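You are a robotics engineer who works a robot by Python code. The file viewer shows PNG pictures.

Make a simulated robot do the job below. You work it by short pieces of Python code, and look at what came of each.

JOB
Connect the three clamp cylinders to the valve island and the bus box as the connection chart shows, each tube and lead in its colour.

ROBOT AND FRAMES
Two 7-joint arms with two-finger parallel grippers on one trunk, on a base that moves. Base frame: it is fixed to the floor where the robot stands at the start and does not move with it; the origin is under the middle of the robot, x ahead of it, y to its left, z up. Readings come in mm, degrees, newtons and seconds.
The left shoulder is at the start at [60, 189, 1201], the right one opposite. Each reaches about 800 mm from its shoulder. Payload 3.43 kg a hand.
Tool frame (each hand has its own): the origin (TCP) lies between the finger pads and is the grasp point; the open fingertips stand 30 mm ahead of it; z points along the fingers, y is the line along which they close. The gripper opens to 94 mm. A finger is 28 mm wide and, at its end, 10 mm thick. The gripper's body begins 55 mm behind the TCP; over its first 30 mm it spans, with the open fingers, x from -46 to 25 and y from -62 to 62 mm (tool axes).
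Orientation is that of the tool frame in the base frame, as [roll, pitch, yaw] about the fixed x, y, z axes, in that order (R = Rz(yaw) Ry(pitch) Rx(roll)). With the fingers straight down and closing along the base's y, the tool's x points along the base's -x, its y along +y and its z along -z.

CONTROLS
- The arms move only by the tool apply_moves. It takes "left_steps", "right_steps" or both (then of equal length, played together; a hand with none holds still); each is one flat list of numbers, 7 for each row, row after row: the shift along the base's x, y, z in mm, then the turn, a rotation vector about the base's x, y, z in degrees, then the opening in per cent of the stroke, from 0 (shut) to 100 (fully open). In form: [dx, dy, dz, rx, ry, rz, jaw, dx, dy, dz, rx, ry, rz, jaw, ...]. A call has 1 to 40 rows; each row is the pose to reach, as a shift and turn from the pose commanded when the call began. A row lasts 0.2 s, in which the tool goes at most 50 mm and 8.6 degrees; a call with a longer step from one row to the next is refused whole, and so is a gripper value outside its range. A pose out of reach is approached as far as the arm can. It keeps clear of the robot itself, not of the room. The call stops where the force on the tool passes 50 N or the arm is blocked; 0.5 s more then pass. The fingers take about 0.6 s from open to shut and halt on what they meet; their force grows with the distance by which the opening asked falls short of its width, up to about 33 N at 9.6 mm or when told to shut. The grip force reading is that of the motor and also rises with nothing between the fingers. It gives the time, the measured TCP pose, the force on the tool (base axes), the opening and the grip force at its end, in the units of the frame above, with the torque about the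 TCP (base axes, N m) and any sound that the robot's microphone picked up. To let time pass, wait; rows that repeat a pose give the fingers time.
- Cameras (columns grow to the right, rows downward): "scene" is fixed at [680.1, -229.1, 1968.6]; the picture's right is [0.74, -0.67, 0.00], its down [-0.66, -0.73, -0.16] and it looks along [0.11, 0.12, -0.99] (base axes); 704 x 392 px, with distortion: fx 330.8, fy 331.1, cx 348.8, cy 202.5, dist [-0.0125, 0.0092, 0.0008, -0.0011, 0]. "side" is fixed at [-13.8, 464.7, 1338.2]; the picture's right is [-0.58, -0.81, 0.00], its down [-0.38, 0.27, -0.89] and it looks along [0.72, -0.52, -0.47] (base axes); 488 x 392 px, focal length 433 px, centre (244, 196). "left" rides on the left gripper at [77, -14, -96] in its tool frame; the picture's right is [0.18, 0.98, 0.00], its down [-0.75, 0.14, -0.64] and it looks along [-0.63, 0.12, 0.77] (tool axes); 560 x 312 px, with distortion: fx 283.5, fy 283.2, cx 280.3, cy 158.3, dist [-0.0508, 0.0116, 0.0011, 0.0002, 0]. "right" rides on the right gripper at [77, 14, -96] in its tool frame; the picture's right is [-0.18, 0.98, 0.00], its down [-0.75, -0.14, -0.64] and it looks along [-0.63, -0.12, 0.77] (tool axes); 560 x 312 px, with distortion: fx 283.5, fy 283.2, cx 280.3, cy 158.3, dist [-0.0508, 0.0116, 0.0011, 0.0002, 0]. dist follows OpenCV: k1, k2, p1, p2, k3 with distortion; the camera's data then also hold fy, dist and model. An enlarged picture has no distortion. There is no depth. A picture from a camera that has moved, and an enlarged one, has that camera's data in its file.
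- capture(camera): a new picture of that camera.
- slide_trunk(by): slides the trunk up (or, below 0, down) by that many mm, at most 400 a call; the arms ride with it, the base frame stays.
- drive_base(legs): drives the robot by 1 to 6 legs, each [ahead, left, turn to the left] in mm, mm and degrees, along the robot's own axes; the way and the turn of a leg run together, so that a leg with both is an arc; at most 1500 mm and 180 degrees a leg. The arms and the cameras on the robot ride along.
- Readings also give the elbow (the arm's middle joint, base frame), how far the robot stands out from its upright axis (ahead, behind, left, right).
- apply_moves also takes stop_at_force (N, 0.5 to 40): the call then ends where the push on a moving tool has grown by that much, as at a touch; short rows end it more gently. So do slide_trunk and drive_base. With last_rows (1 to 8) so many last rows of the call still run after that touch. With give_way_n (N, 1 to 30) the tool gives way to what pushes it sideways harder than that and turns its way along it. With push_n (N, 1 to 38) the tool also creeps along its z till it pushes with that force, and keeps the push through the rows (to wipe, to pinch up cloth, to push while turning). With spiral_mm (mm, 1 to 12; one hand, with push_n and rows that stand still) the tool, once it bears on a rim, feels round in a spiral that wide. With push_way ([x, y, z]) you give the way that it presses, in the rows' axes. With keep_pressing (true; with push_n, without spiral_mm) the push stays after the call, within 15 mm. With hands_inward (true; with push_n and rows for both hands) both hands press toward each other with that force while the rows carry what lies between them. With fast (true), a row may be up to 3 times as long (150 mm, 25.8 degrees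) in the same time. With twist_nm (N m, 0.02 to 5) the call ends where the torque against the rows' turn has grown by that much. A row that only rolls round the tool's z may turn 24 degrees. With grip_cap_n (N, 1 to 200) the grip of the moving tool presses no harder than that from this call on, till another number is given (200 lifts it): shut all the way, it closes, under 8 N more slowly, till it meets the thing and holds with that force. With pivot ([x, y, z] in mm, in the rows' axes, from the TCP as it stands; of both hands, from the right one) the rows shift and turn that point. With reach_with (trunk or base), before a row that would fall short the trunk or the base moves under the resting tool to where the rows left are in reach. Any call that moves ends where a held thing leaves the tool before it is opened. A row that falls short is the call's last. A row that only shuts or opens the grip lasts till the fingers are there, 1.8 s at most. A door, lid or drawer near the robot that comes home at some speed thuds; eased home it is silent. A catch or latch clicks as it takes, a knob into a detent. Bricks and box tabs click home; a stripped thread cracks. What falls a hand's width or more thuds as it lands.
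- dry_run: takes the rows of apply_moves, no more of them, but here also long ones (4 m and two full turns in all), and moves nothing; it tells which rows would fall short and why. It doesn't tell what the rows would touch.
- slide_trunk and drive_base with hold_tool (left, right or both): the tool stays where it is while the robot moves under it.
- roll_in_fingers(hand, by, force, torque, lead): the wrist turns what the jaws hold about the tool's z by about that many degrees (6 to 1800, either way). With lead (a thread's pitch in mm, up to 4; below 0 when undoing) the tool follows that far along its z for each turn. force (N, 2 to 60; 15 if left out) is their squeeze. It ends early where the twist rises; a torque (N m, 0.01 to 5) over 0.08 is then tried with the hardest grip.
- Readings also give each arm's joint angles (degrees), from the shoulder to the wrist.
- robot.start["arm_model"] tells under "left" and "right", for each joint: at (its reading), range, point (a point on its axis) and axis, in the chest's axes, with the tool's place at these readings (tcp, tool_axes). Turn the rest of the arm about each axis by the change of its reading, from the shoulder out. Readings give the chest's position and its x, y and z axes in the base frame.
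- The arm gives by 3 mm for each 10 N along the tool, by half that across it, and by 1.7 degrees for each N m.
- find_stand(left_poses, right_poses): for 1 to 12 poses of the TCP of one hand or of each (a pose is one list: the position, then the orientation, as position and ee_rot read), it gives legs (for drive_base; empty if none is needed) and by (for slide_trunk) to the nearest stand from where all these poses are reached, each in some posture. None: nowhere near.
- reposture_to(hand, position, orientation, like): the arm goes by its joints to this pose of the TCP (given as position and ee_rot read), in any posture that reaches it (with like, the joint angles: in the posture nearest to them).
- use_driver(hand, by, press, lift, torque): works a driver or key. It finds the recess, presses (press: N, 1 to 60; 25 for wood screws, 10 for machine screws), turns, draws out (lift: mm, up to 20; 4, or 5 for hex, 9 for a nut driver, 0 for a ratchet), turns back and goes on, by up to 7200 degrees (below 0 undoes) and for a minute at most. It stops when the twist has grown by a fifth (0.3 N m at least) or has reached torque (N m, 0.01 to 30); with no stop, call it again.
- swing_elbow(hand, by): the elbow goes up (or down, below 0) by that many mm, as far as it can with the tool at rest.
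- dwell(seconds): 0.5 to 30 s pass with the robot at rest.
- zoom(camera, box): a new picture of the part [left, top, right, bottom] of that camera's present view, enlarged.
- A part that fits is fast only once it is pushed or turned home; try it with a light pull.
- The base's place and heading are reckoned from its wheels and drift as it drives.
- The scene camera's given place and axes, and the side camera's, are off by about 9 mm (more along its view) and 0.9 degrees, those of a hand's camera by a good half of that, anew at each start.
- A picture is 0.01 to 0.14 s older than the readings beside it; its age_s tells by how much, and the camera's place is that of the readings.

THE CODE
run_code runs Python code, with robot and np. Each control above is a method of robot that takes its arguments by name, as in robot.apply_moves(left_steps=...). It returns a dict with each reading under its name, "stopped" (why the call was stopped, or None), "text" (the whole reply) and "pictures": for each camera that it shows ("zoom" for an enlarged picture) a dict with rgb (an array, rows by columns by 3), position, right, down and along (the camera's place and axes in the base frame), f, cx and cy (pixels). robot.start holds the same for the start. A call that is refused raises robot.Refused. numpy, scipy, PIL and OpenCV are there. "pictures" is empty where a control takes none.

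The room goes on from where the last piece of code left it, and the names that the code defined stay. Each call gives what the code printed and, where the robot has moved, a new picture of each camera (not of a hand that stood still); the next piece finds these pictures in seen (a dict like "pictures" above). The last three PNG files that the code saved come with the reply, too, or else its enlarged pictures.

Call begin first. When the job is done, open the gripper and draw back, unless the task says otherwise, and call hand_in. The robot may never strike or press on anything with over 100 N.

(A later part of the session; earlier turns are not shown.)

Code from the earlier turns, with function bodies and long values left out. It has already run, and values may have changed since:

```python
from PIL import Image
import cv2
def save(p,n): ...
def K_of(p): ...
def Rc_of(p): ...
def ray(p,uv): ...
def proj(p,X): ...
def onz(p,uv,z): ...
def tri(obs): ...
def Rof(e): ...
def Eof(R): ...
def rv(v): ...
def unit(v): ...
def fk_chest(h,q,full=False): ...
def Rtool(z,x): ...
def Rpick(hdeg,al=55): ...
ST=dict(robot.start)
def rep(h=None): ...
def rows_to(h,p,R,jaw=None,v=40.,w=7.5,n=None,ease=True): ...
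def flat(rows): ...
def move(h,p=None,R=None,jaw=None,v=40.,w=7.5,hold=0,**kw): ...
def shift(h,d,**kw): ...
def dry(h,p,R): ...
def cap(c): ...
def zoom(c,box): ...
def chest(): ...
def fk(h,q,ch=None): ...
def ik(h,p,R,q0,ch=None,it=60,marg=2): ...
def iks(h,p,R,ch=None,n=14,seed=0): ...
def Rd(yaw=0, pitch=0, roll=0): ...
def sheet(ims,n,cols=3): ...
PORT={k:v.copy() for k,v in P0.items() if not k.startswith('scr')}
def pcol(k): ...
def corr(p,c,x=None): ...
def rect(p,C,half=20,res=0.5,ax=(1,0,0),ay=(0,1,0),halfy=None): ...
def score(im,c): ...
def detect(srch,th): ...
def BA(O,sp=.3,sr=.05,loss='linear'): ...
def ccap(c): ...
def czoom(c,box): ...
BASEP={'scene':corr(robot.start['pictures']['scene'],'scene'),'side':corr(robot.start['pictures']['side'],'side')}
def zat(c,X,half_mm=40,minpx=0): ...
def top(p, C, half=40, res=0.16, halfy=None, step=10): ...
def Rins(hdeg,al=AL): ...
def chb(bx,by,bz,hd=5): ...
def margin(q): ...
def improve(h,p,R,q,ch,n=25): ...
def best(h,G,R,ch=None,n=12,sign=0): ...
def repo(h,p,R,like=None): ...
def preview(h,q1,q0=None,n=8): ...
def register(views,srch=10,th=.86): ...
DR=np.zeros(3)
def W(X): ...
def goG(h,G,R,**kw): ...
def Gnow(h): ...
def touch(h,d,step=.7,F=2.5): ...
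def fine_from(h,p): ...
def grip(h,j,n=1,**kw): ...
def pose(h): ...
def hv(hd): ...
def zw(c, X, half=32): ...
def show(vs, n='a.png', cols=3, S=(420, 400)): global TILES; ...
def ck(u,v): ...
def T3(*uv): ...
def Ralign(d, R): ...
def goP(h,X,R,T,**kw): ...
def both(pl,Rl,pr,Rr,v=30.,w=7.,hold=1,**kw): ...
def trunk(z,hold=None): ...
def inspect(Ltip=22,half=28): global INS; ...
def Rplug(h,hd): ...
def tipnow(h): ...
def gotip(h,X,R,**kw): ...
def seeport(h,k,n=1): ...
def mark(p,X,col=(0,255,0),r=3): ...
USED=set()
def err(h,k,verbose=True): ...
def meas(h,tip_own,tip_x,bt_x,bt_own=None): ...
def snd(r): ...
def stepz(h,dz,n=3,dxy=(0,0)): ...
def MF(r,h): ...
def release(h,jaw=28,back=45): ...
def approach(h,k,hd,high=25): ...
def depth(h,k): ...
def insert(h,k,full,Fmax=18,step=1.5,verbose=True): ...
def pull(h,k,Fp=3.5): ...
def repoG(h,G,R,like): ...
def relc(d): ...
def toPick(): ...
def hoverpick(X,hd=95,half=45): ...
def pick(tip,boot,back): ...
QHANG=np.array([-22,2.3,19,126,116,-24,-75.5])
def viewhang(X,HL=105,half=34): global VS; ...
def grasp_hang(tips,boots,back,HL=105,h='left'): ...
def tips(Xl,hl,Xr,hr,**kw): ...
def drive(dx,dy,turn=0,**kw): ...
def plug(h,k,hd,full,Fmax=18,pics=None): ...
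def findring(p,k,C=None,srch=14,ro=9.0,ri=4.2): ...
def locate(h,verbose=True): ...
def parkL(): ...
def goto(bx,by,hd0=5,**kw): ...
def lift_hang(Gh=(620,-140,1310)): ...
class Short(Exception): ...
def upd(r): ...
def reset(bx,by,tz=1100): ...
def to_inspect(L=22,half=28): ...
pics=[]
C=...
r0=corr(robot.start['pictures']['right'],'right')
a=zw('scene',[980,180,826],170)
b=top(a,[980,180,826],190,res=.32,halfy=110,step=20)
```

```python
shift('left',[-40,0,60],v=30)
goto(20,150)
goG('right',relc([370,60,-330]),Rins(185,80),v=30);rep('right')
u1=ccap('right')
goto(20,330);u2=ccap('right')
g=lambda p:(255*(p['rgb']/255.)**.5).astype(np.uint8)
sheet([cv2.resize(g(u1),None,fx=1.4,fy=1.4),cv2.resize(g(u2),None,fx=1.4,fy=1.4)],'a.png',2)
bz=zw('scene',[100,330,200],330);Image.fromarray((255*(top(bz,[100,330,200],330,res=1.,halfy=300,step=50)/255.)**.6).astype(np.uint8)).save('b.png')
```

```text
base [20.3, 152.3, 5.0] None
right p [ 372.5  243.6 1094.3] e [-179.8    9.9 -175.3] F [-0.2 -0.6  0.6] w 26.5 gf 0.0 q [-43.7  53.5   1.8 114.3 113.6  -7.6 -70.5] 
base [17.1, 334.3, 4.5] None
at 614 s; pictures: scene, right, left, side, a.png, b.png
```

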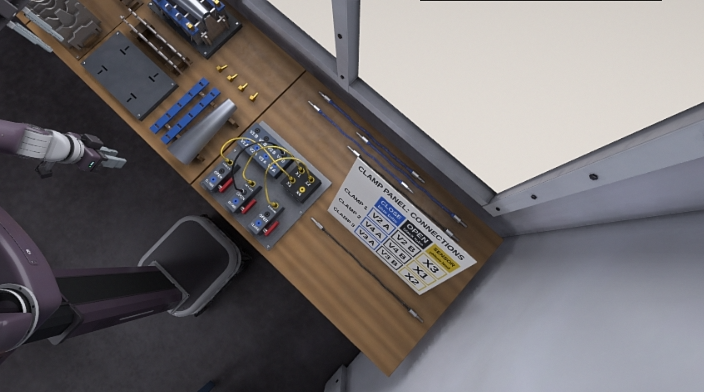

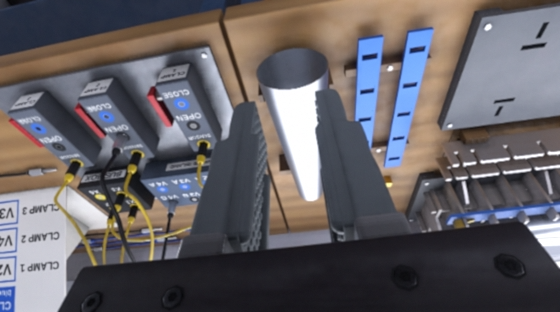

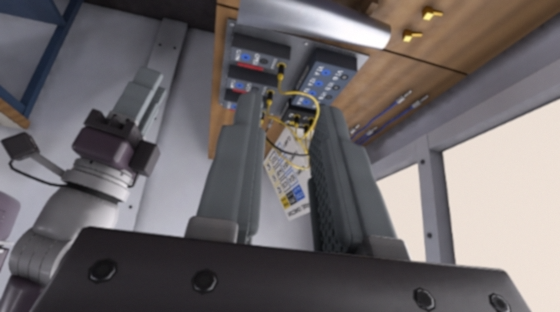

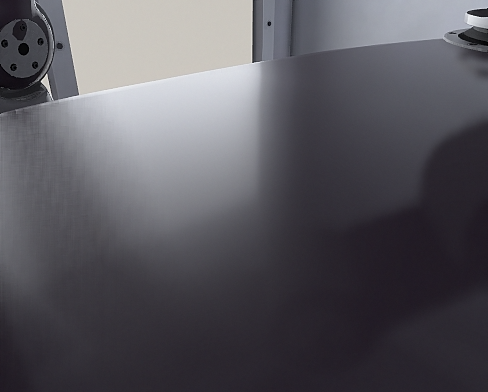

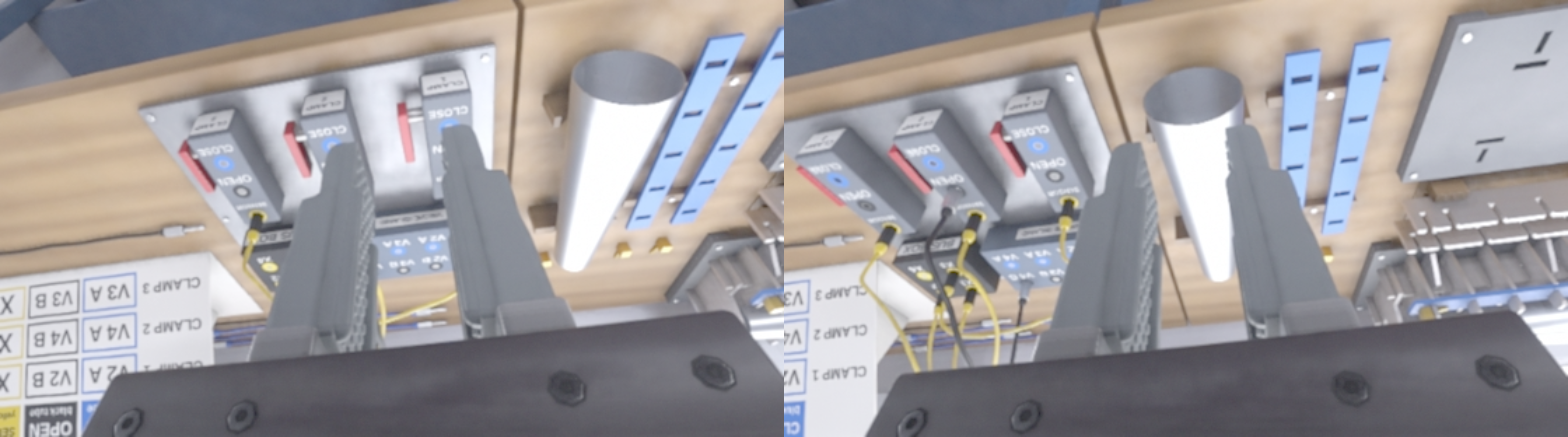

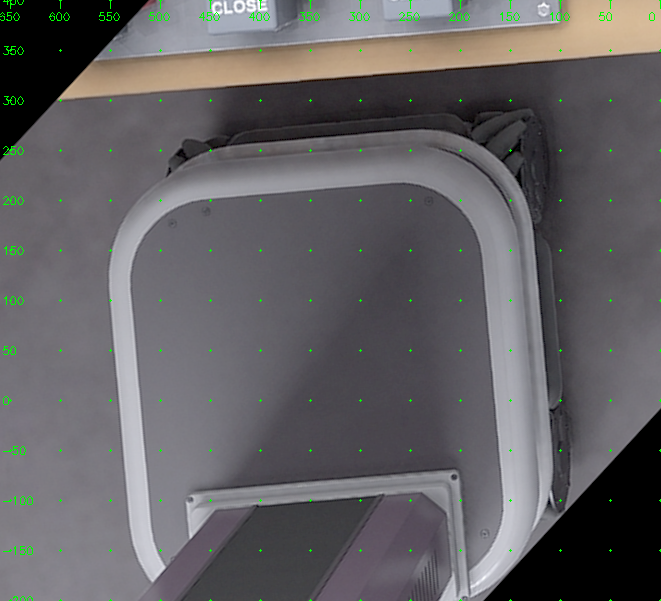

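```python
R=Rins(185,108);G=relc([290,-150,-370]);q=best('right',G,R,n=16,sign=1);print(q)
repoG('right',G,R,q);grip('right',100);u1=ccap('right')
goto(20,480);u2=ccap('right')
sheet([cv2.resize(g(u1),None,fx=1.4,fy=1.4),cv2.resize(g(u2),None,fx=1.4,fy=1.4)],'a.png',2)
```

```text
[ -7.4  41.3  34.8 105.    8.1  16.8  -1. ]
base [22.5, 482.4, 4.9] None
at 619 s; pictures: scene, right, left, side, a.png
```

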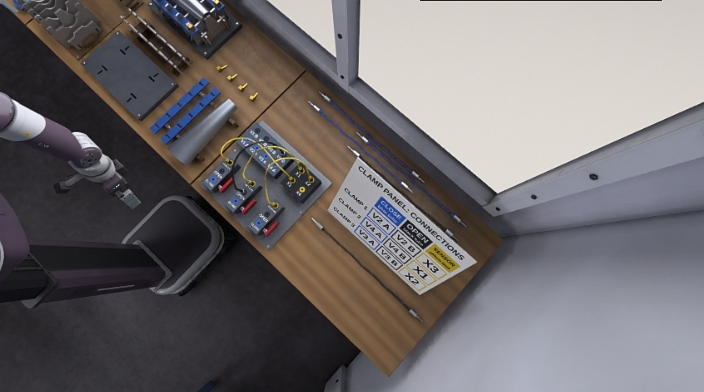

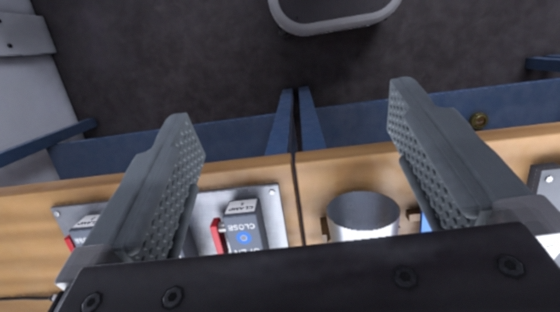

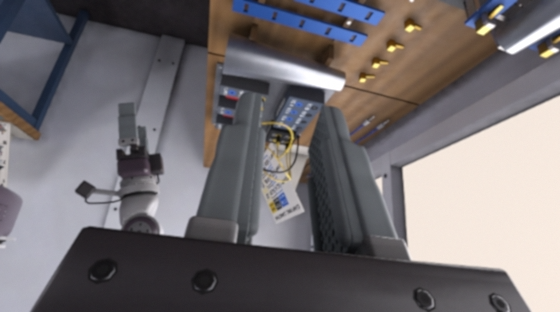

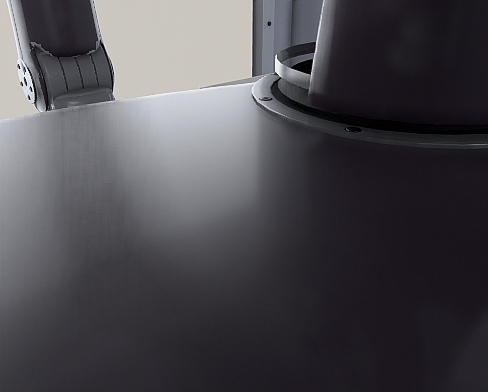

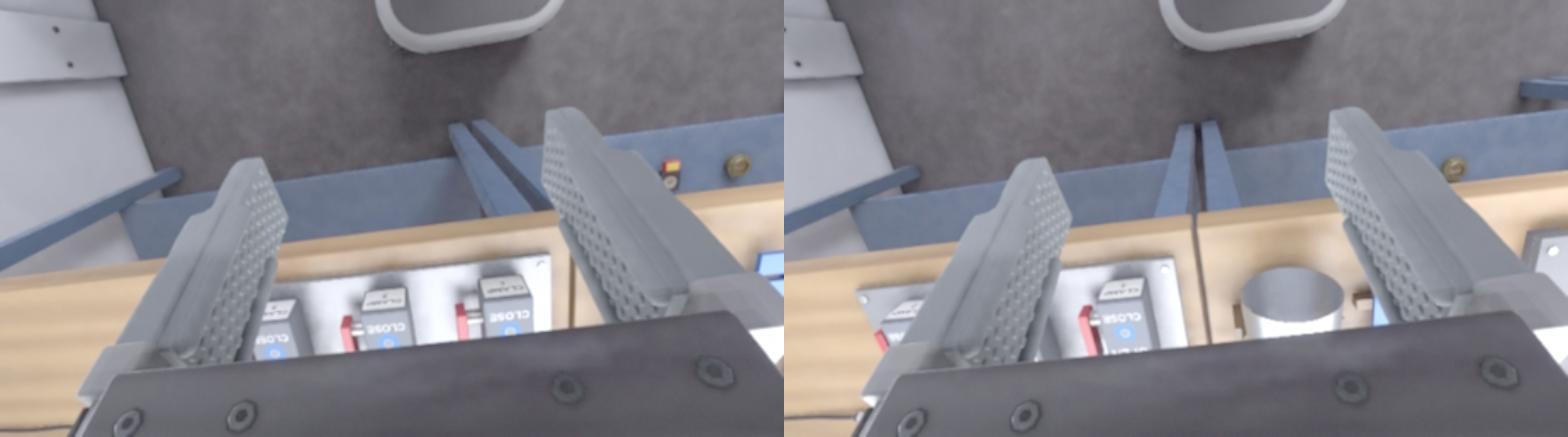

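```python
s=1/1.4
print('leg foot',onz(u1,(449*s,126*s),0),onz(u2,((1178-784)*s,126*s),0),onz(u2,((1195-784)*s,125*s),0))
print('shelf at leg',tri([(u1,(457*s,155*s)),(u2,((1171-784)*s,156*s))]))
print('shelf at right end',tri([(u1,(122*s,207*s)),(u2,((850-784)*s,205*s))]))
for z in(150,200,250,300): print(z,onz(u1,(350*s,171*s),z),onz(u1,(480*s,50*s),z))
FAR={'b1':(948,257),'b3':(1002,258),'b2':(995,49),'k3':(937,33)}
for bx,by,hd in((250,60,5),(230,90,-15),(230,100,-25),(220,120,-35),(215,140,-45)):
    print(bx,by,hd)
    for n,(x,y) in FAR.items():
        s_=''
        for hh in(105,120,135):
            q=best('left',[x,y,826],Rins(hh,55),chb(bx,by,1130,hd),8,sign=-1);s_+=' | %d '%hh+('--' if q is None else str(q.round().astype(int)))
        print('  ',n,s_)
```

```text
leg foot [455.6 306.    0. ] [453.5 299.2   0. ] [453.7 348.5   0. ]
shelf at leg (array([471.2, 297. , 311. ]), [0.2, 0.2])
shelf at right end (array([ 547.3, -523.8,  291.6]), [0.3, 0.3])
150 [532.1  31.6 150. ] [260.3 371.8 150. ]
200 [519.6  40.6 200. ] [261.2 364.1 200. ]
250 [507.1  49.6 250. ] [262.1 356.3 250. ]
300 [494.6  58.7 300. ] [263.  348.6 300. ]
250 60 5
   b1  | 105 -- | 120 -- | 135 [   5   83    4   35 -138  -45   98]
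   b3  | 105 -- | 120 -- | 135 --
   b2  | 105 -- | 120 -- | 135 --
   k3  | 105 -- | 120 -- | 135 [ -18   80    5   40 -142  -30  118]
230 90 -15
   b1  | 105 -- | 120 [  28   77   10   39 -136  -52   80] | 135 [  26   66   19   50 -127  -36   83]
   b3  | 105 -- | 120 -- | 135 [  25   90   -2   29 -141  -48  102]
   b2  | 105 -- | 120 -- | 135 [   4   86    2   32 -146  -35  122]
   k3  | 105 [   6   87    1   31 -139  -53   91] | 120 [   4   73   11   47 -131  -35   93] | 135 [   1   65   18   54 -125  -21  101]
230 100 -25
   b1  | 105 [  40   84    4   34 -141  -65   71] | 120 [  39   69   15   49 -132  -48   72] | 135 [  38   60   23   58 -121  -34   73]
   b3  | 105 -- | 120 -- | 135 [  37   76   10   42 -134  -42   91]
   b2  | 105 -- | 120 [  17   84    3   35 -139  -43  101] | 135 [  15   73   11   46 -134  -27  108]
   k3  | 105 [  17   73   13   44 -133  -46   81] | 120 [  15   64   19   55 -123  -31   83] | 135 [  11   57   25   60 -111  -19   85]
220 120 -35
   b1  | 105 [  51   78    9   39 -140  -62   67] | 120 [  50   66   17   53 -130  -46   68] | 135 [  49   57   24   62 -118  -33   69]
   b3  | 105 -- | 120 [  49   87    0   32 -139  -58   85] | 135 [  47   71   15   45 -131  -40   87]
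   b2  | 105 -- | 120 [  28   76   10   40 -135  -40   95] | 135 [  25   68   15   51 -128  -25  101]
   k3  | 105 [  27   68   16   49 -130  -44   76] | 120 [  25   59   24   57 -119  -30   78] | 135 [  22   52   33   59 -106  -18   80]
215 140 -45
   b1  | 105 [  62   74   11   44 -139  -60   64] | 120 [  62   62   21   55 -129  -46   65] | 135 [  60   54   27   64 -115  -33   65]
   b3  | 105 -- | 120 [  60   80    6   37 -137  -55   80] | 135 [  59   68   16   50 -128  -38   82]
   b2  | 105 [  40   86    2   32 -139  -55   87] | 120 [  38   71   14   47 -130  -37   89] | 135 [  36   63   20   54 -123  -23   95]
   k3  | 105 [  38   64   19   54 -127  -42   72] | 120 [  36   56   25   62 -114  -29   72] | 135 [ 32  53  25  71 -91 -18  64]
at 619 s; pictures: none, as the robot has not moved
```

```python
goto(20,20)
a=zw('side',[525,-300,285],110);b=zw('right',relc([230,0,0])*[1,1,0]+[0,0,230],150)
pts=[[497+.088*(-y),y,z] for y in(-250,-350,-450) for z in(300,280,260,240)]
a2=mark(a,pts,r=2)
Image.fromarray(cv2.resize((255*(a2['rgb']/255.)**.5).astype(np.uint8),None,fx=1.6,fy=1.6)).save('a.png')
```

```text
base [16.3, 14.0, 5.2] None
at 622 s; pictures: scene, right, left, side, a.png
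```

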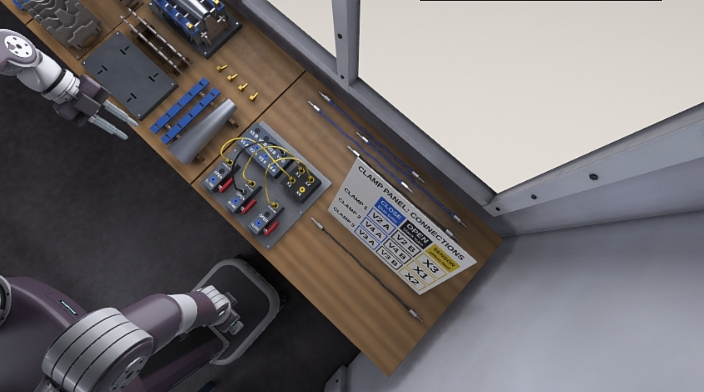

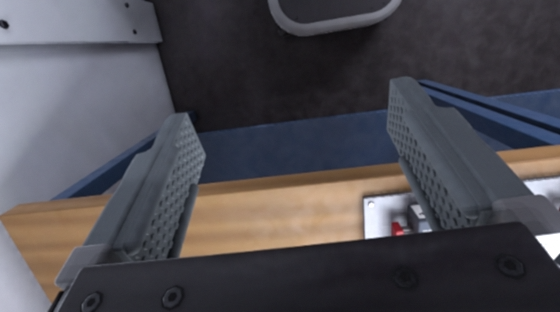

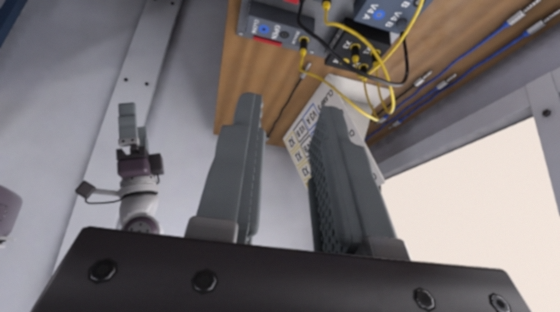

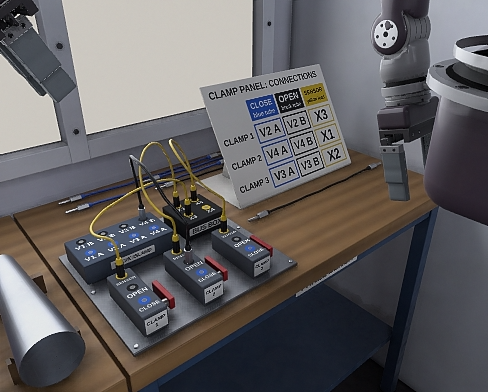

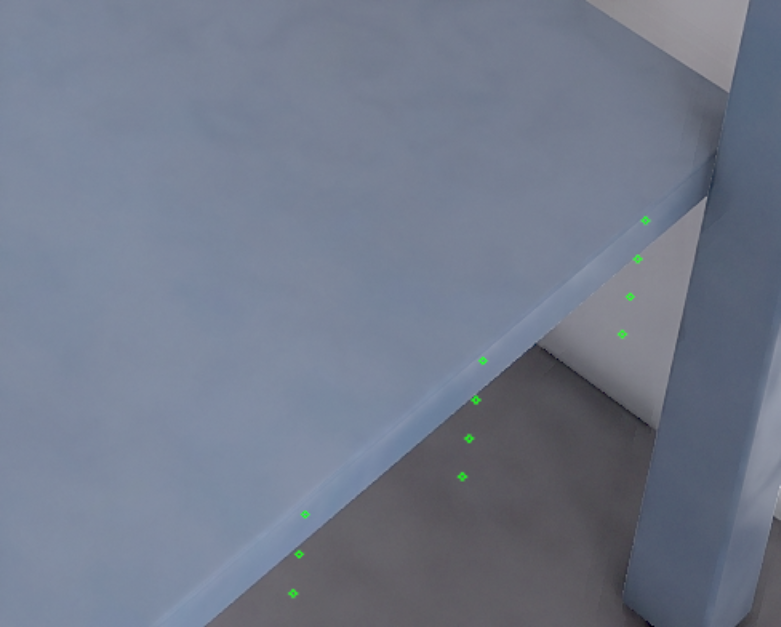

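```python
for bx,by,hd,bz in((320,55,-15,1160),(330,70,-25,1160),(330,70,-25,1220)):
    print(bx,by,hd,bz)
    for n,(x,y) in FAR.items():
        s_=''
        for hh in(100,110,120):
            q=best('left',[x,y,826],Rins(hh,55),chb(bx,by,bz,hd),8,sign=-1);s_+=' | %d '%hh+('--' if q is None else str(q.round().astype(int)))
        print('  ',n,s_)
shift('right',[40,0,150],v=35)
repoG('right',relc([400,-140,-70]),Rins(160),QHANG);grip('right',50)
goG('left',relc([430,330,-30]),Rins(130),v=35);rep()
goto(170,60,-20)
for x in(230,280):
    t=ST['time'];goto(x,60,-20);print(ST['time']-t,ST['stands out'])
```

```text
320 55 -15 1160
   b1  | 100 [  34   73   14   48 -139  -59   54] | 110 [  34   67   19   55 -132  -50   55] | 120 [  34   60   25   60 -123  -42   55]
   b3  | 100 -- | 110 [  33   84    6   37 -138  -59   68] | 120 [  32   74   14   47 -132  -48   69]
   b2  | 100 [  11   80   10   40 -134  -51   74] | 110 [  10   72   16   49 -127  -41   74] | 120 [   9   65   24   52 -119  -32   75]
   k3  | 100 [   9   63   24   57 -123  -41   60] | 110 [   8   57   29   62 -113  -34   59] | 120 [  6  53  33  66 -99 -27  55]
330 70 -25 1160
   b1  | 100 [  46   65   19   59 -136  -54   46] | 110 [  47   59   25   64 -128  -46   47] | 120 [  46   54   29   69 -118  -40   45]
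   b3  | 100 [  44   79    9   41 -141  -63   58] | 110 [  44   71   16   50 -134  -53   59] | 120 [  44   64   23   56 -126  -44   59]
   b2  | 100 [  22   68   19   53 -127  -45   63] | 110 [  21   62   25   58 -118  -36   63] | 120 [  19   56   31   61 -107  -29   61]
   k3  | 100 [  19   56   29   67 -115  -37   49] | 110 [  18   51   33   71 -102  -31   45] | 120 [ 16  49  34  77 -84 -27  38]
330 70 -25 1220
   b1  | 100 [  46   77   17   51 -135  -53   45] | 110 [  47   71   22   58 -126  -45   44] | 120 [  46   65   29   61 -115  -39   42]
   b3  | 100 [  44   96    1   32 -141  -64   59] | 110 [  44   84   11   42 -134  -52   58] | 120 [  44   77   18   50 -125  -43   57]
   b2  | 100 [  22   80   15   46 -126  -44   62] | 110 [  21   74   20   53 -116  -35   59] | 120 [  19   68   27   56 -103  -28   55]
   k3  | 100 [  19   67   27   60 -112  -36   45] | 110 [ 18  62  33  63 -98 -31  41] | 120 [ 16  60  34  69 -78 -27  31]
left p [ 406.6  401.1 1377.9] e [180.   30.2 129.9] F [-0.3  0.3 -0.4] w 26.7 gf 0.1 q [  38.8   12.9   14.3   95.1 -146.1  -64.3   69.1] 
right p [ 413.9  -77.4 1339.5] e [179.9  30.1 160. ] F [-0.1 -0.8  0.3] w 46.5 gf 0.1 q [-23.8   0.8   4.9 135.  127.7 -28.5 -86.6] 
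base [176.4, 31.2, -19.1] None
base [205.2, 48.1, -19.9] stopped in leg 1: the robot was blocked (the scanner: something stands in the base's way); the commanded pose is now the measured one
3.199999999999932 [457.0, 262.0, 491.0, 274.0]
base [205.2, 48.1, -19.9] stopped in leg 1: the robot was blocked (the scanner: something stands in the base's way); the commanded pose is now the measured one
1.7000000000000455 [457.0, 262.0, 491.0, 274.0]
at 636 s; pictures: scene, right, left, side
```

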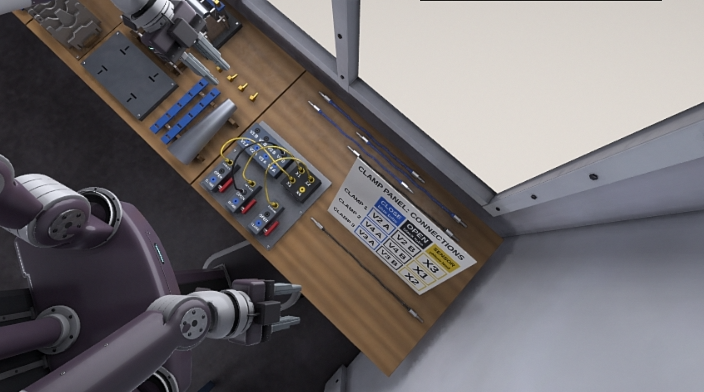

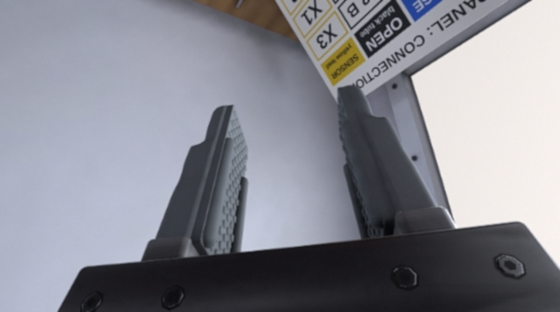

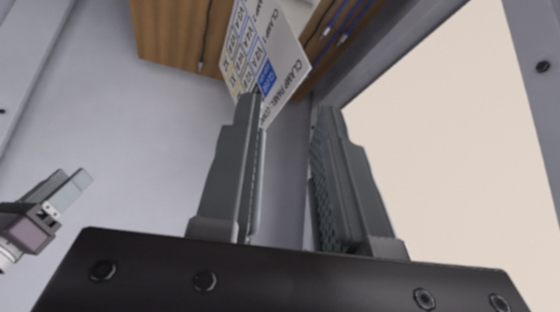

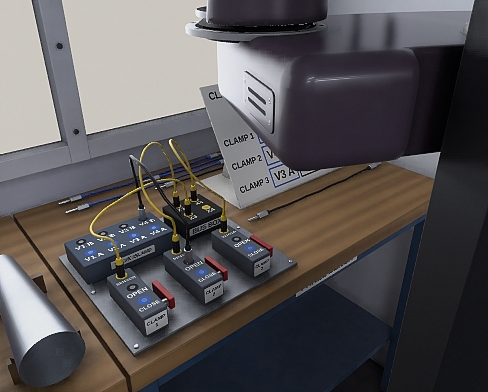

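```python
goto(100,200,-20)
drive(0,0,-65)
x,y,hd=ST['robot x, y, heading'];print(x,y,hd)
goto(205,270,-85)
print(ST['stands out'],chest()[0]);rep()
for n,(x,y) in FAR.items():
    s_=''
    for hh in(100,110,120):
        q=best('left',[x,y,826],Rins(hh,55),(chest()[0]*[1,1,0]+[20,0,1200],chest()[1]),8,sign=-1);s_+=' | %d '%hh+('--' if q is None else str(q.round().astype(int)))
    print('  ',n,s_)
```

```text
base [103.0, 204.8, -20.1] None
base [104.0, 201.8, -85.0] None
104.0 201.8 -85.0
base [204.4, 272.4, -85.1] None
[456.0, 259.0, 494.0, 272.0] [ 209.2  270.9 1390.2]
left p [ 591.  -117.2 1378.5] e [-179.9   30.2   39.6] F [ 0.7  0.5 -1.2] w 26.7 gf 0.2 q [  38.8   12.9   14.2   95.  -146.3  -64.4   69.3] 
right p [ 111.  -121.1 1339.9] e [-179.9   30.2   70. ] F [-0.6  0.  -0.2] w 46.5 gf 0.1 q [-23.8   0.8   4.9 135.  127.7 -28.5 -86.7] 
   b1  | 100 [ 103   82   11   43 -138  -58   54] | 110 [ 104   74   19   49 -131  -49   55] | 120 [ 103   68   22   57 -121  -41   53]
   b3  | 100 -- | 110 [ 102   95    1   29 -139  -60   71] | 120 [ 102   82   11   40 -131  -48   69]
   b2  | 100 [  81   91    3   33 -135  -52   76] | 110 [  80   81   12   43 -127  -41   75] | 120 [  79   74   17   50 -118  -31   74]
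   k3  | 100 [  78   71   20   53 -122  -40   59] | 110 [  77   66   25   58 -110  -33   56] | 120 [ 76  61  31  61 -96 -26  52]
at 643 s; pictures: scene, right, left, side
```

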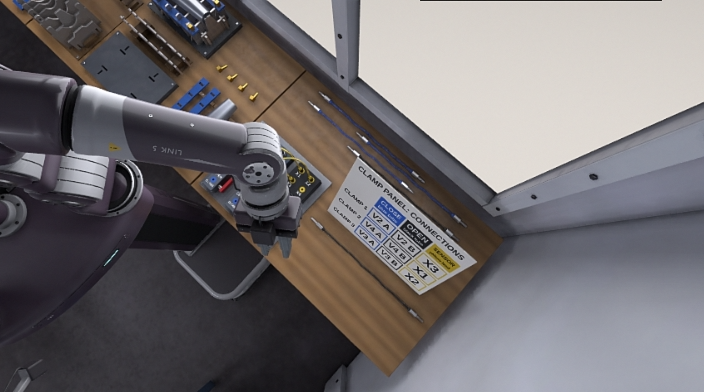

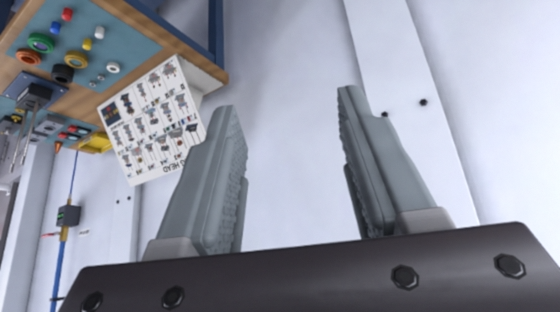

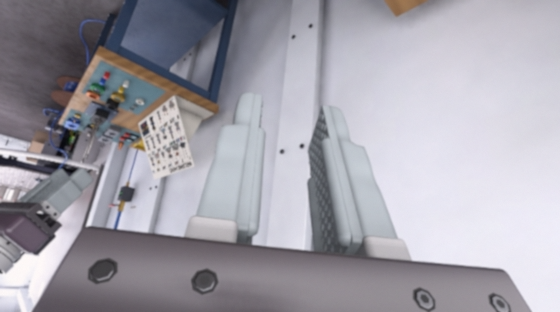

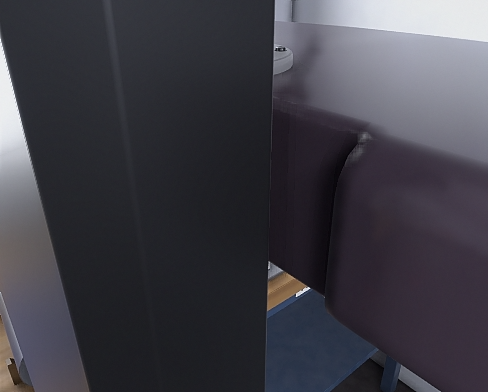

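```python
goto(220,315,-85)
R=Rins(108,55);G=np.array([890,280,1250.]);q=best('left',G,R,n=16,sign=-1);print(q)
repoG('left',G,R,q);trunk(1215);rep()
GF=np.array([10.6,0,25.1])
def hoverfetch(X,hh=108,z=885):
    R=Rins(hh,55);goP('left',[X[0],X[1],z],R,GF,v=25,hold=2,jaw=42);rep('left')
    X=np.array([X[0],X[1]+5,826.3]);b=zat('left',X,40);Image.fromarray(top(b,X,50,res=.125,halfy=24)).save('a.png')
hoverfetch(FAR['b1'])
```

```text
base [221.4, 314.2, -84.9] None
[ 102.8   31.2   21.4   80.6 -136.2  -55.5   61.8]
left p [ 883.4  301.8 1091.9] e [179.9  35.  107.9] F [ 0.2 -0.3  0.1] w 26.7 gf 0.1 q [ 103.4   32.    21.4   79.6 -136.2  -56.2   61.3] 
right p [ 125.5  -78.  1164. ] e [180.   30.2  69.9] F [-0.6 -0.6 -0.2] w 46.5 gf 0.0 q [-23.8   1.4   4.4 135.5 126.9 -28.1 -85.7] 
left p [945.9 262.8 909.7] e [180.   34.9 108.1] F [-0.1 -0.4  0.4] w 39.8 gf 0.1 q [  96.8   64.8   19.3   56.2 -129.8  -47.7   58.7]
at 652 s; pictures: scene, right, left, side, a.png
```

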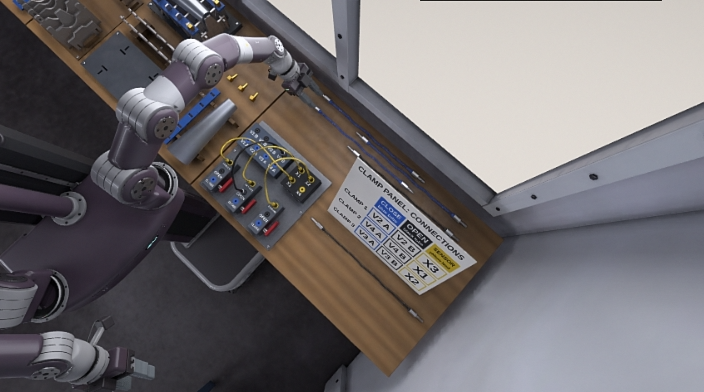

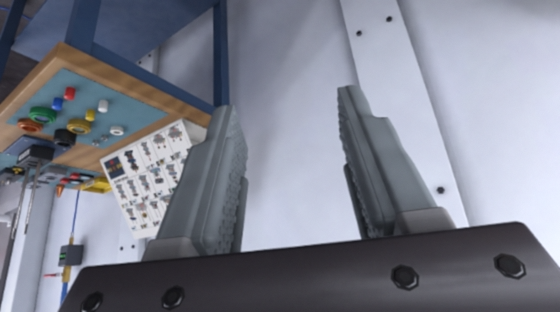

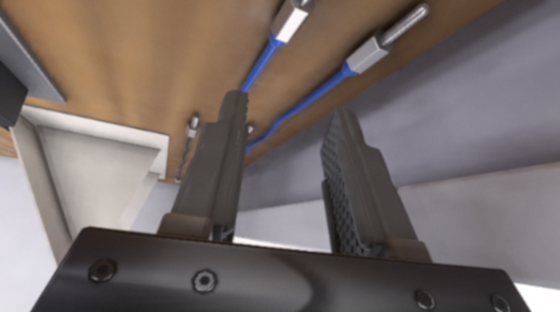

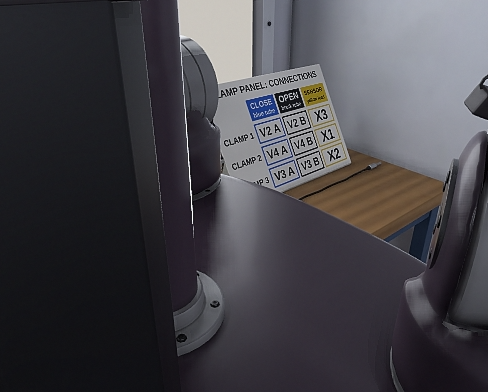

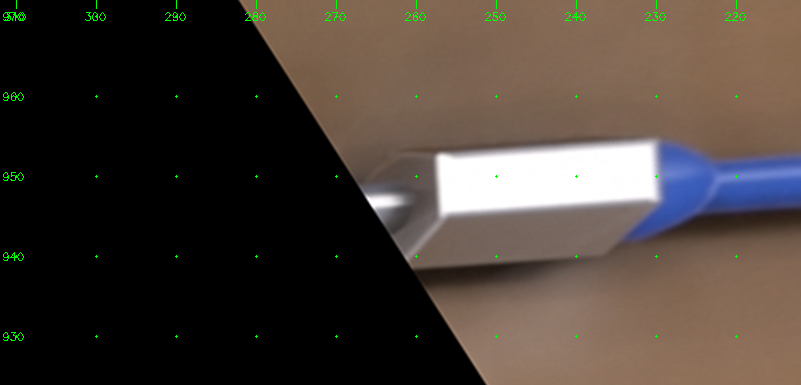

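```python
Lp=ccap('left')
for nm,uv in dict(frame_low=(470,181),frame_low2=(520,168),frame_top=(470,249),bench_edge=(400,66)).items():
    o,v=ray(Lp,uv);n=np.cross(v,hv(95))
    # where this edge (taken to run along the bench) meets the scene camera's sight planes
    for nm2,P in dict(frame_low=(1073,258),bench_edge=(1033,258),frame_low2=(1073,258)).items():
        if nm2==nm:
            o2=W(BASEP['scene']['position'])+[-1,-8,0];v2=np.array([P[0]-1,P[1]-8,826])-o2;t=((o-o2)@n)/(v2@n);print(nm,o2+v2*t)
def fetch_grasp(X,hh=108):
    R=Rins(hh,55);G=np.array([X[0],X[1],826.])
    goP('left',G+[0,0,18],R,GF,v=15,hold=1);goP('left',G+[0,0,6],R,GF,v=6,hold=1)
    r=touch('left',[0,0,-11]);p,Rn=pose('left');print('touch',bool(r['stopped']),p+Rn@GF)
    shift('left',[0,0,.6]);grip('left',0,2);rep('left')
    shift('left',[0,0,30],v=10);p,Rn=pose('left');G=p+Rn@GF;print('width',ST['left_gripper_width'])
    show([(zw('left',G,30),G),(zw('scene',G+[-1,8,0]*np.array(1),60),G)],S=(400,340))
    return ST['left_gripper_width']>8
fetch_grasp((946.7,250))
```

```text
frame_low [1045.1  217.   903.4]
frame_low2 [1046.   218.2  900.7]
bench_edge [1034.7  253.7  817.4]
touch True [947.7 248.9 825.3]
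left p [946.1 254.4 852.3] e [179.7  35.4 108. ] F [-0.4 -0.1 -0.1] w 13.6 gf 32.9 q [  96.1   74.8   18.3   49.5 -127.2  -46.    56.2] 
width 13.6
at 660 s; pictures: scene, left, side, a.png
```

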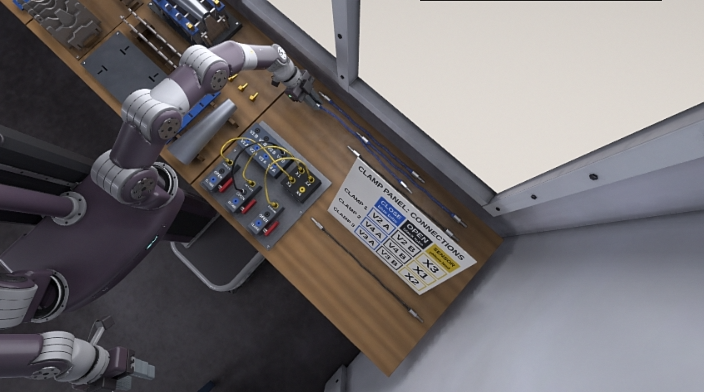

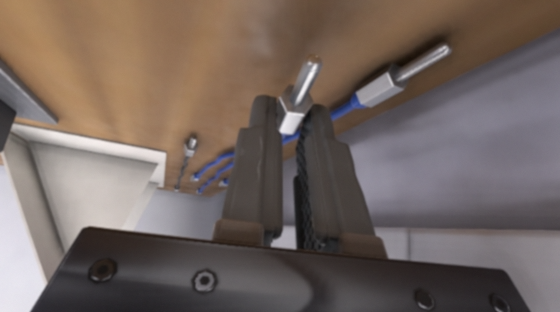

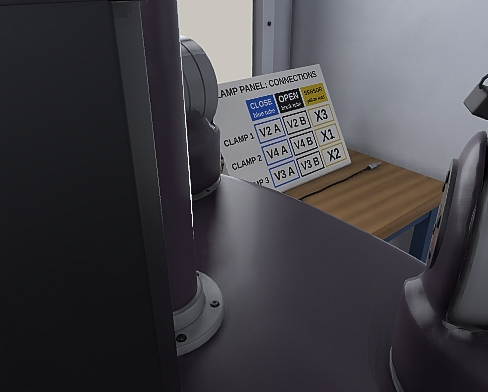

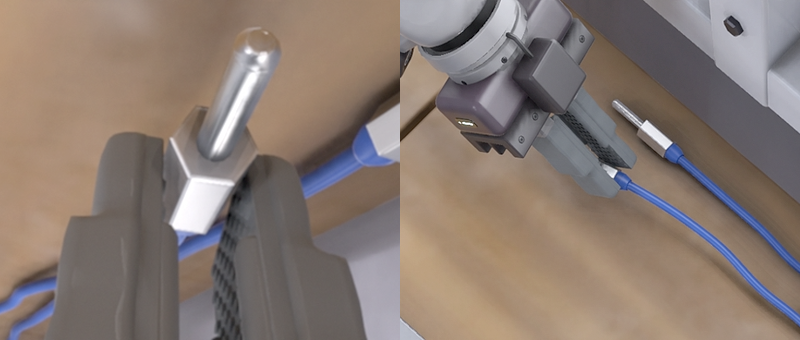

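```python
def goF(X,hh=105,al=55,**kw): return goP('left',X,Rins(hh,al),GF,**kw)
def fetch_lift():
    goF([920,290,920],108,v=12);goF([885,270,1020],105,v=15)
    trunk(1400);goF([860,150,1310],100,v=15);rep('left');upd(robot.dwell(seconds=6))
fetch_lift()
X=np.array([880,40,950.]);show([(zw('scene',X,200),X)],S=(700,400))
```

```text
left p [ 859.1  156.4 1335.9] e [-179.9   35.2  100. ] F [ 0.1 -0.4 -1.3] w 13.6 gf 33.2 q [  85.3   21.5   19.    87.6 -135.6  -54.6   72.2]
at 678 s; pictures: scene, right, left, side, a.png
```

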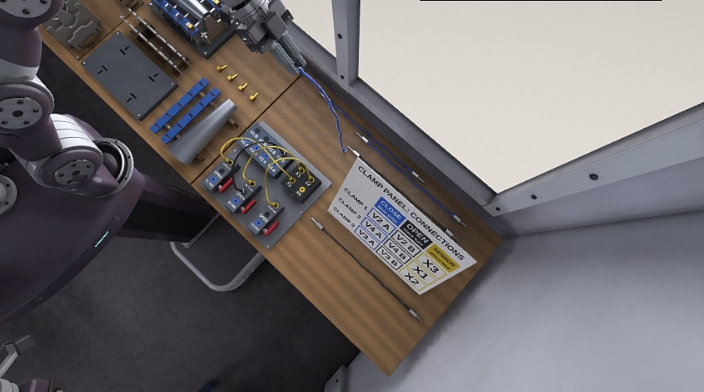

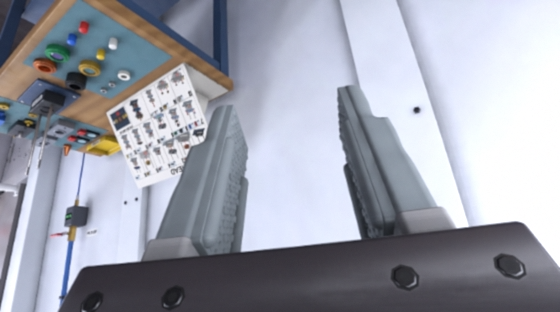

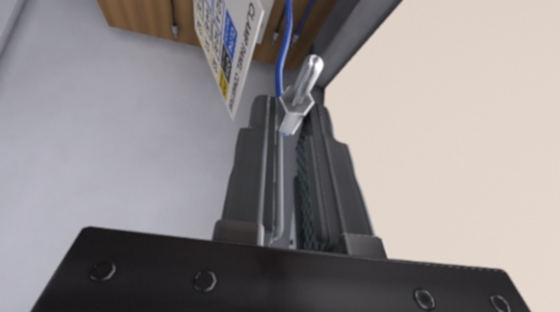

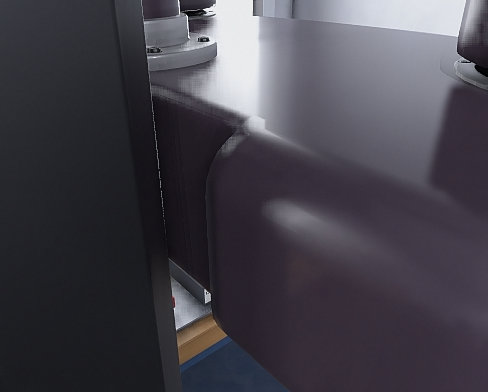

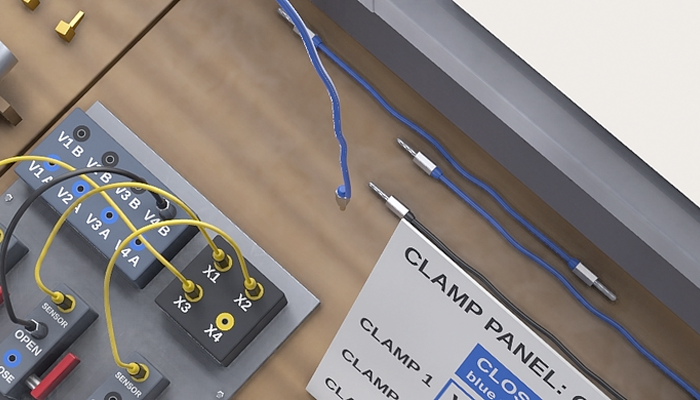

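```python
p_,uv=ck(343,208);tipw=onz(p_,uv,905);p,Rn=pose('left');Gl=p+Rn@GF;print(tipw,Gl,tipw-Gl)
OFF=(tipw+[-1,-8,0]-Gl)*[1,1,0];print(OFF)
goF(np.array([850,0,1320])-OFF,100,v=10)
drive(0,-120)
p,Rn=pose('left');print(p+Rn@GF+OFF);rep()
s1=zw('scene',[720,-20,950],200)
x,y,hd=ST['robot x, y, heading']
goto(110,120,-85,hold_tool='left')
drive(0,0,45,hold_tool='left');rep()
show([(s1,[720,-20,950])],S=(700,400))
```

```text
[878.1  50.9 905. ] [ 859.9  150.6 1309.8] [  18.2  -99.8 -404.8]
[  17.2 -107.8   -0. ]
base [99.3, 304.8, -85.2] None
[ 727.4  -12.6 1321.9]
left p [ 708.7  100.2 1348.2] e [179.6  34.9 100.2] F [ 0.2 -0.7  0. ] w 13.6 gf 33.0 q [  78.8   15.8   19.9   93.4 -134.3  -49.6   76.5] 
right p [   3.4  -88.9 1347. ] e [180.   30.1  69.9] F [-0.9  0.   0.3] w 46.5 gf 0.1 q [-23.9   1.4   3.7 135.7 127.4 -28.4 -86.2] 
base [115.8, 114.1, -85.0] None
base [111.9, 116.9, -40.6] None
left p [ 711.7   93.3 1347.3] e [179.9  34.6 100.1] F [ 0.9 -0.2 -0.4] w 13.6 gf 32.5 q [  38.5   18.6   18.1   91.3 -135.9  -52.9   74.4] 
right p [ 320.2 -231.3 1347. ] e [-179.9   30.1  114.5] F [0.5 0.1 0.4] w 46.5 gf 0.0 q [-23.9   1.4   3.7 135.7 127.4 -28.5 -86.2]
at 697 s; pictures: scene, right, left, side, a.png
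```

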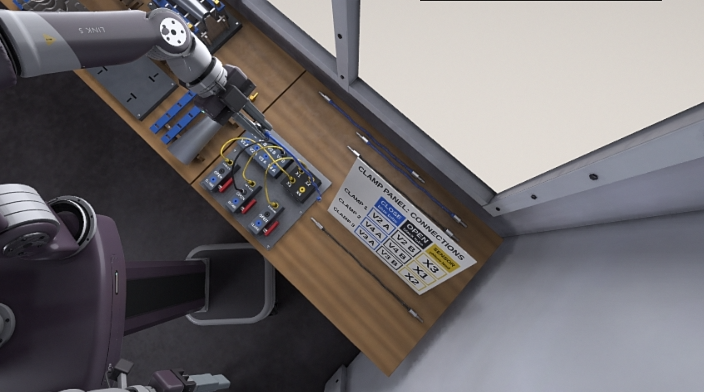

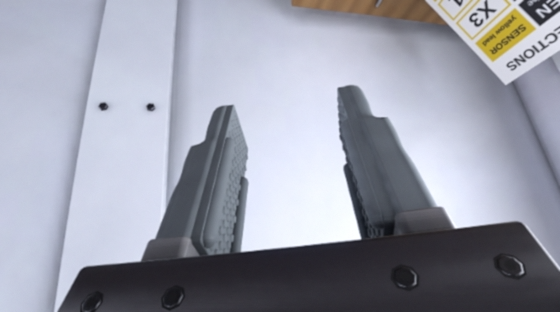

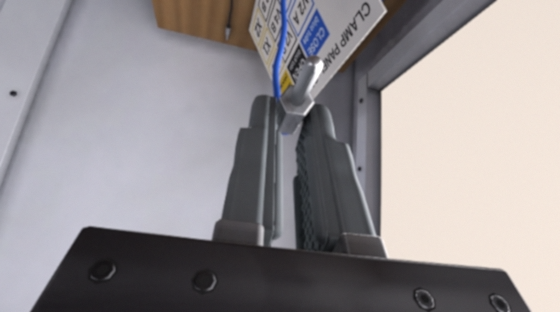

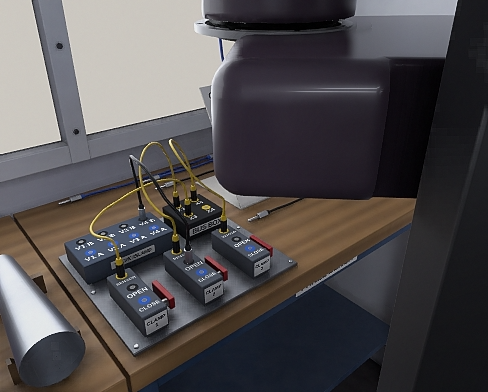

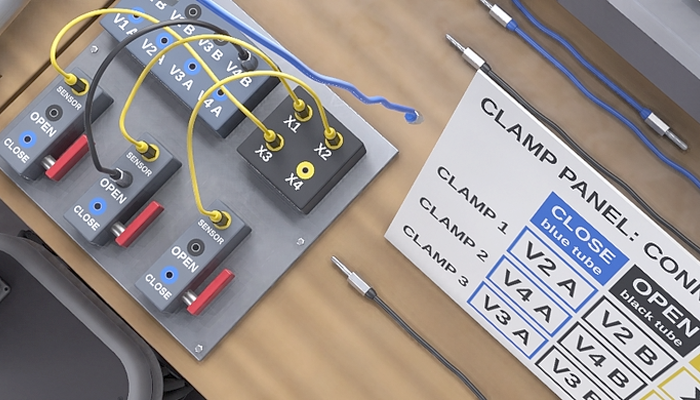

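```python
goto(120,-45,-40.6,hold_tool='left')
x,y,hd=ST['robot x, y, heading'];drive(0,0,5-hd,hold_tool='left')
goto(175,-45,5,hold_tool='left');rep()
def rereg(h,srch=22):
    """update the odometry drift from the free rings that a hand camera sees"""
    p=ccap(h);A=[];B=[]
    for k in PORT:
        if k in USED: continue
        f=findring(p,k,C=W(PORT[k]),srch=srch)
        if f and f[2]>.9 and pcol(k)!='k': A.append(k);B.append(f[0]-W(PORT[k]))
    print('drift',[(k,b[:2]) for k,b in zip(A,B)])
    if len(B): DR[:2]+=np.median(B,0)[:2]
    print(DR)
goG('right',[545,-130,1150],Rins(178),v=30)
goG('right',[530,-60,1020],Rins(185,75),v=30,hold=1);rep('right');rereg('right')
goG('right',[560,-130,960],Rins(185),v=30,jaw=50)
goF(np.array([655,-120,1330])-OFF,100,v=8);rep();upd(robot.dwell(seconds=10))
X=np.array([655,-120,950.]);show([(zw('right',X,70),X),(zw('side',X,70),X),(zw('scene',X,70),X)],S=(400,400))
```

```text
base [122.2, -50.9, -40.4] None
base [120.0, -48.5, 4.4] None
base [174.4, -45.3, 5.1] None
left p [ 709.4   85.  1347.9] e [179.5  34.7  99.7] F [ 0.8 -0.2 -0.4] w 13.6 gf 32.5 q [   1.1   31.9   12.7   75.4 -140.7  -63.3   74.3] 
right p [ 569.5 -141.6 1346.8] e [179.9  30.1 160.1] F [-0.7 -0.4 -0.1] w 46.5 gf 0.1 q [-24.    1.2   3.7 135.9 127.4 -28.5 -86.1] 
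right p [ 513.7  -61.1 1044. ] e [-179.8   14.9 -174.9] F [-0.2  0.4  0. ] w 46.5 gf 0.1 q [-33.   26.1  59.9  94.3  33.4 -15.2  -0.3] 
drift []
[-1.1 -1.   0. ]
left p [ 635.1   -4.9 1355.7] e [-180.    34.9  100. ] F [-0.2 -0.2 -1.7] w 13.6 gf 33.2 q [ -10.7   18.    13.1   96.5 -135.2  -51.4   77.1] 
right p [ 539.4 -131.1  979.6] e [ 179.8   30.  -174.9] F [0.9 0.7 0. ] w 46.5 gf 0.1 q [-20.3  36.1  76.7  79.4  14.8 -41.7   6.6]
at 732 s; pictures: scene, right, left, side, a.png
```

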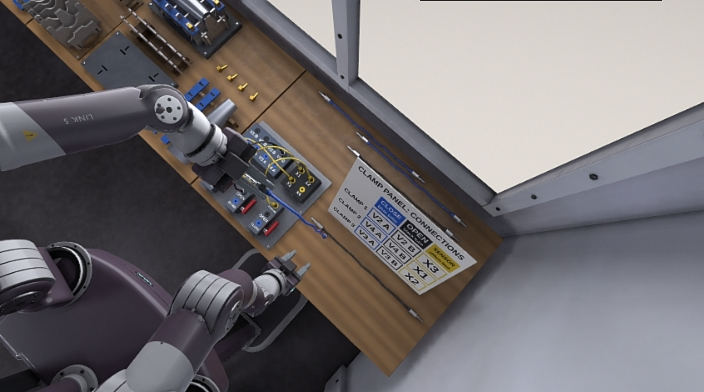

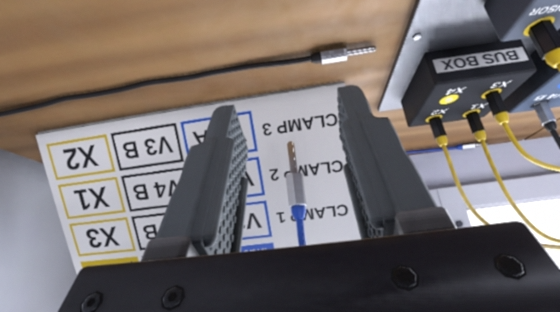

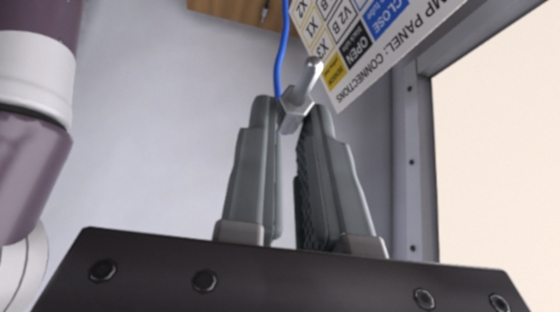

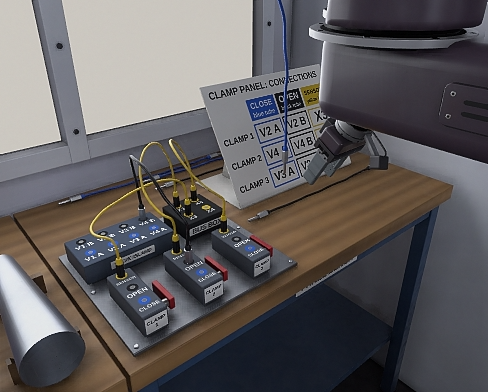

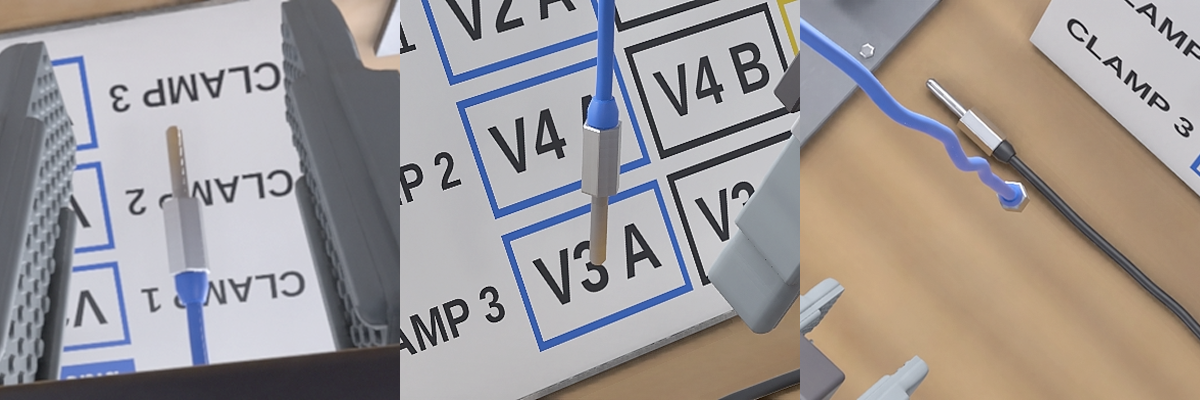

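```python
saved=TILES;p=ccap('right')
f=findring(p,'X4',C=W(PORT['X4']),srch=22);print(f[0]-PORT['X4'],f[2])
kt=onz(*ck(929,81),826)-[DR[0],DR[1],0];print('k2 tip true',kt,onz(p,(376.5,48),826)-kt)
z=zat('right',W(PORT['X4']),40);f=findring(z,'X4',C=W(PORT['X4']),srch=22);print(f[0]-PORT['X4'],f[2])
print(T3((602,97),(1010,190)),T3((193,304),(602,97)))
```

```text
[-7.2 -3.8  0. ] 0.8350445628166199
k2 tip true [668.3 -28.6 826. ] [-6.8 -1.2  0. ]
[-7.1 -3.9  0. ] 0.9238911867141724
(array([ 662. , -124.1,  986.7]), [0.4, 0.4]) (array([ 664.2, -126.6,  985.5]), [0.1, 0.1])
at 732 s; pictures: 1119_zoom.png
```

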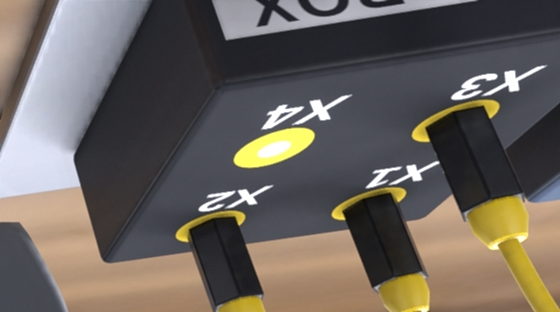

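```python
DR[:2]=[-7,-2.5]
X=np.array([656,-126,955.]);vs=zw('side',X,42)
goG('right',X+50*hv(185)+[0,0,8],Rins(185),v=15,hold=2);rep('right')
show([(zw('right',X,42),X),(vs,X),(zw('scene',X,42),X)],S=(400,440))
```

```text
right p [ 585.4 -131.8  982.8] e [ 179.9   29.9 -174.9] F [-0.2  0.   0.6] w 46.5 gf 0.1 q [-15.4  37.9  71.7  75.8  12.9 -35.3   2.8]
at 733 s; pictures: scene, right, side, a.png
```

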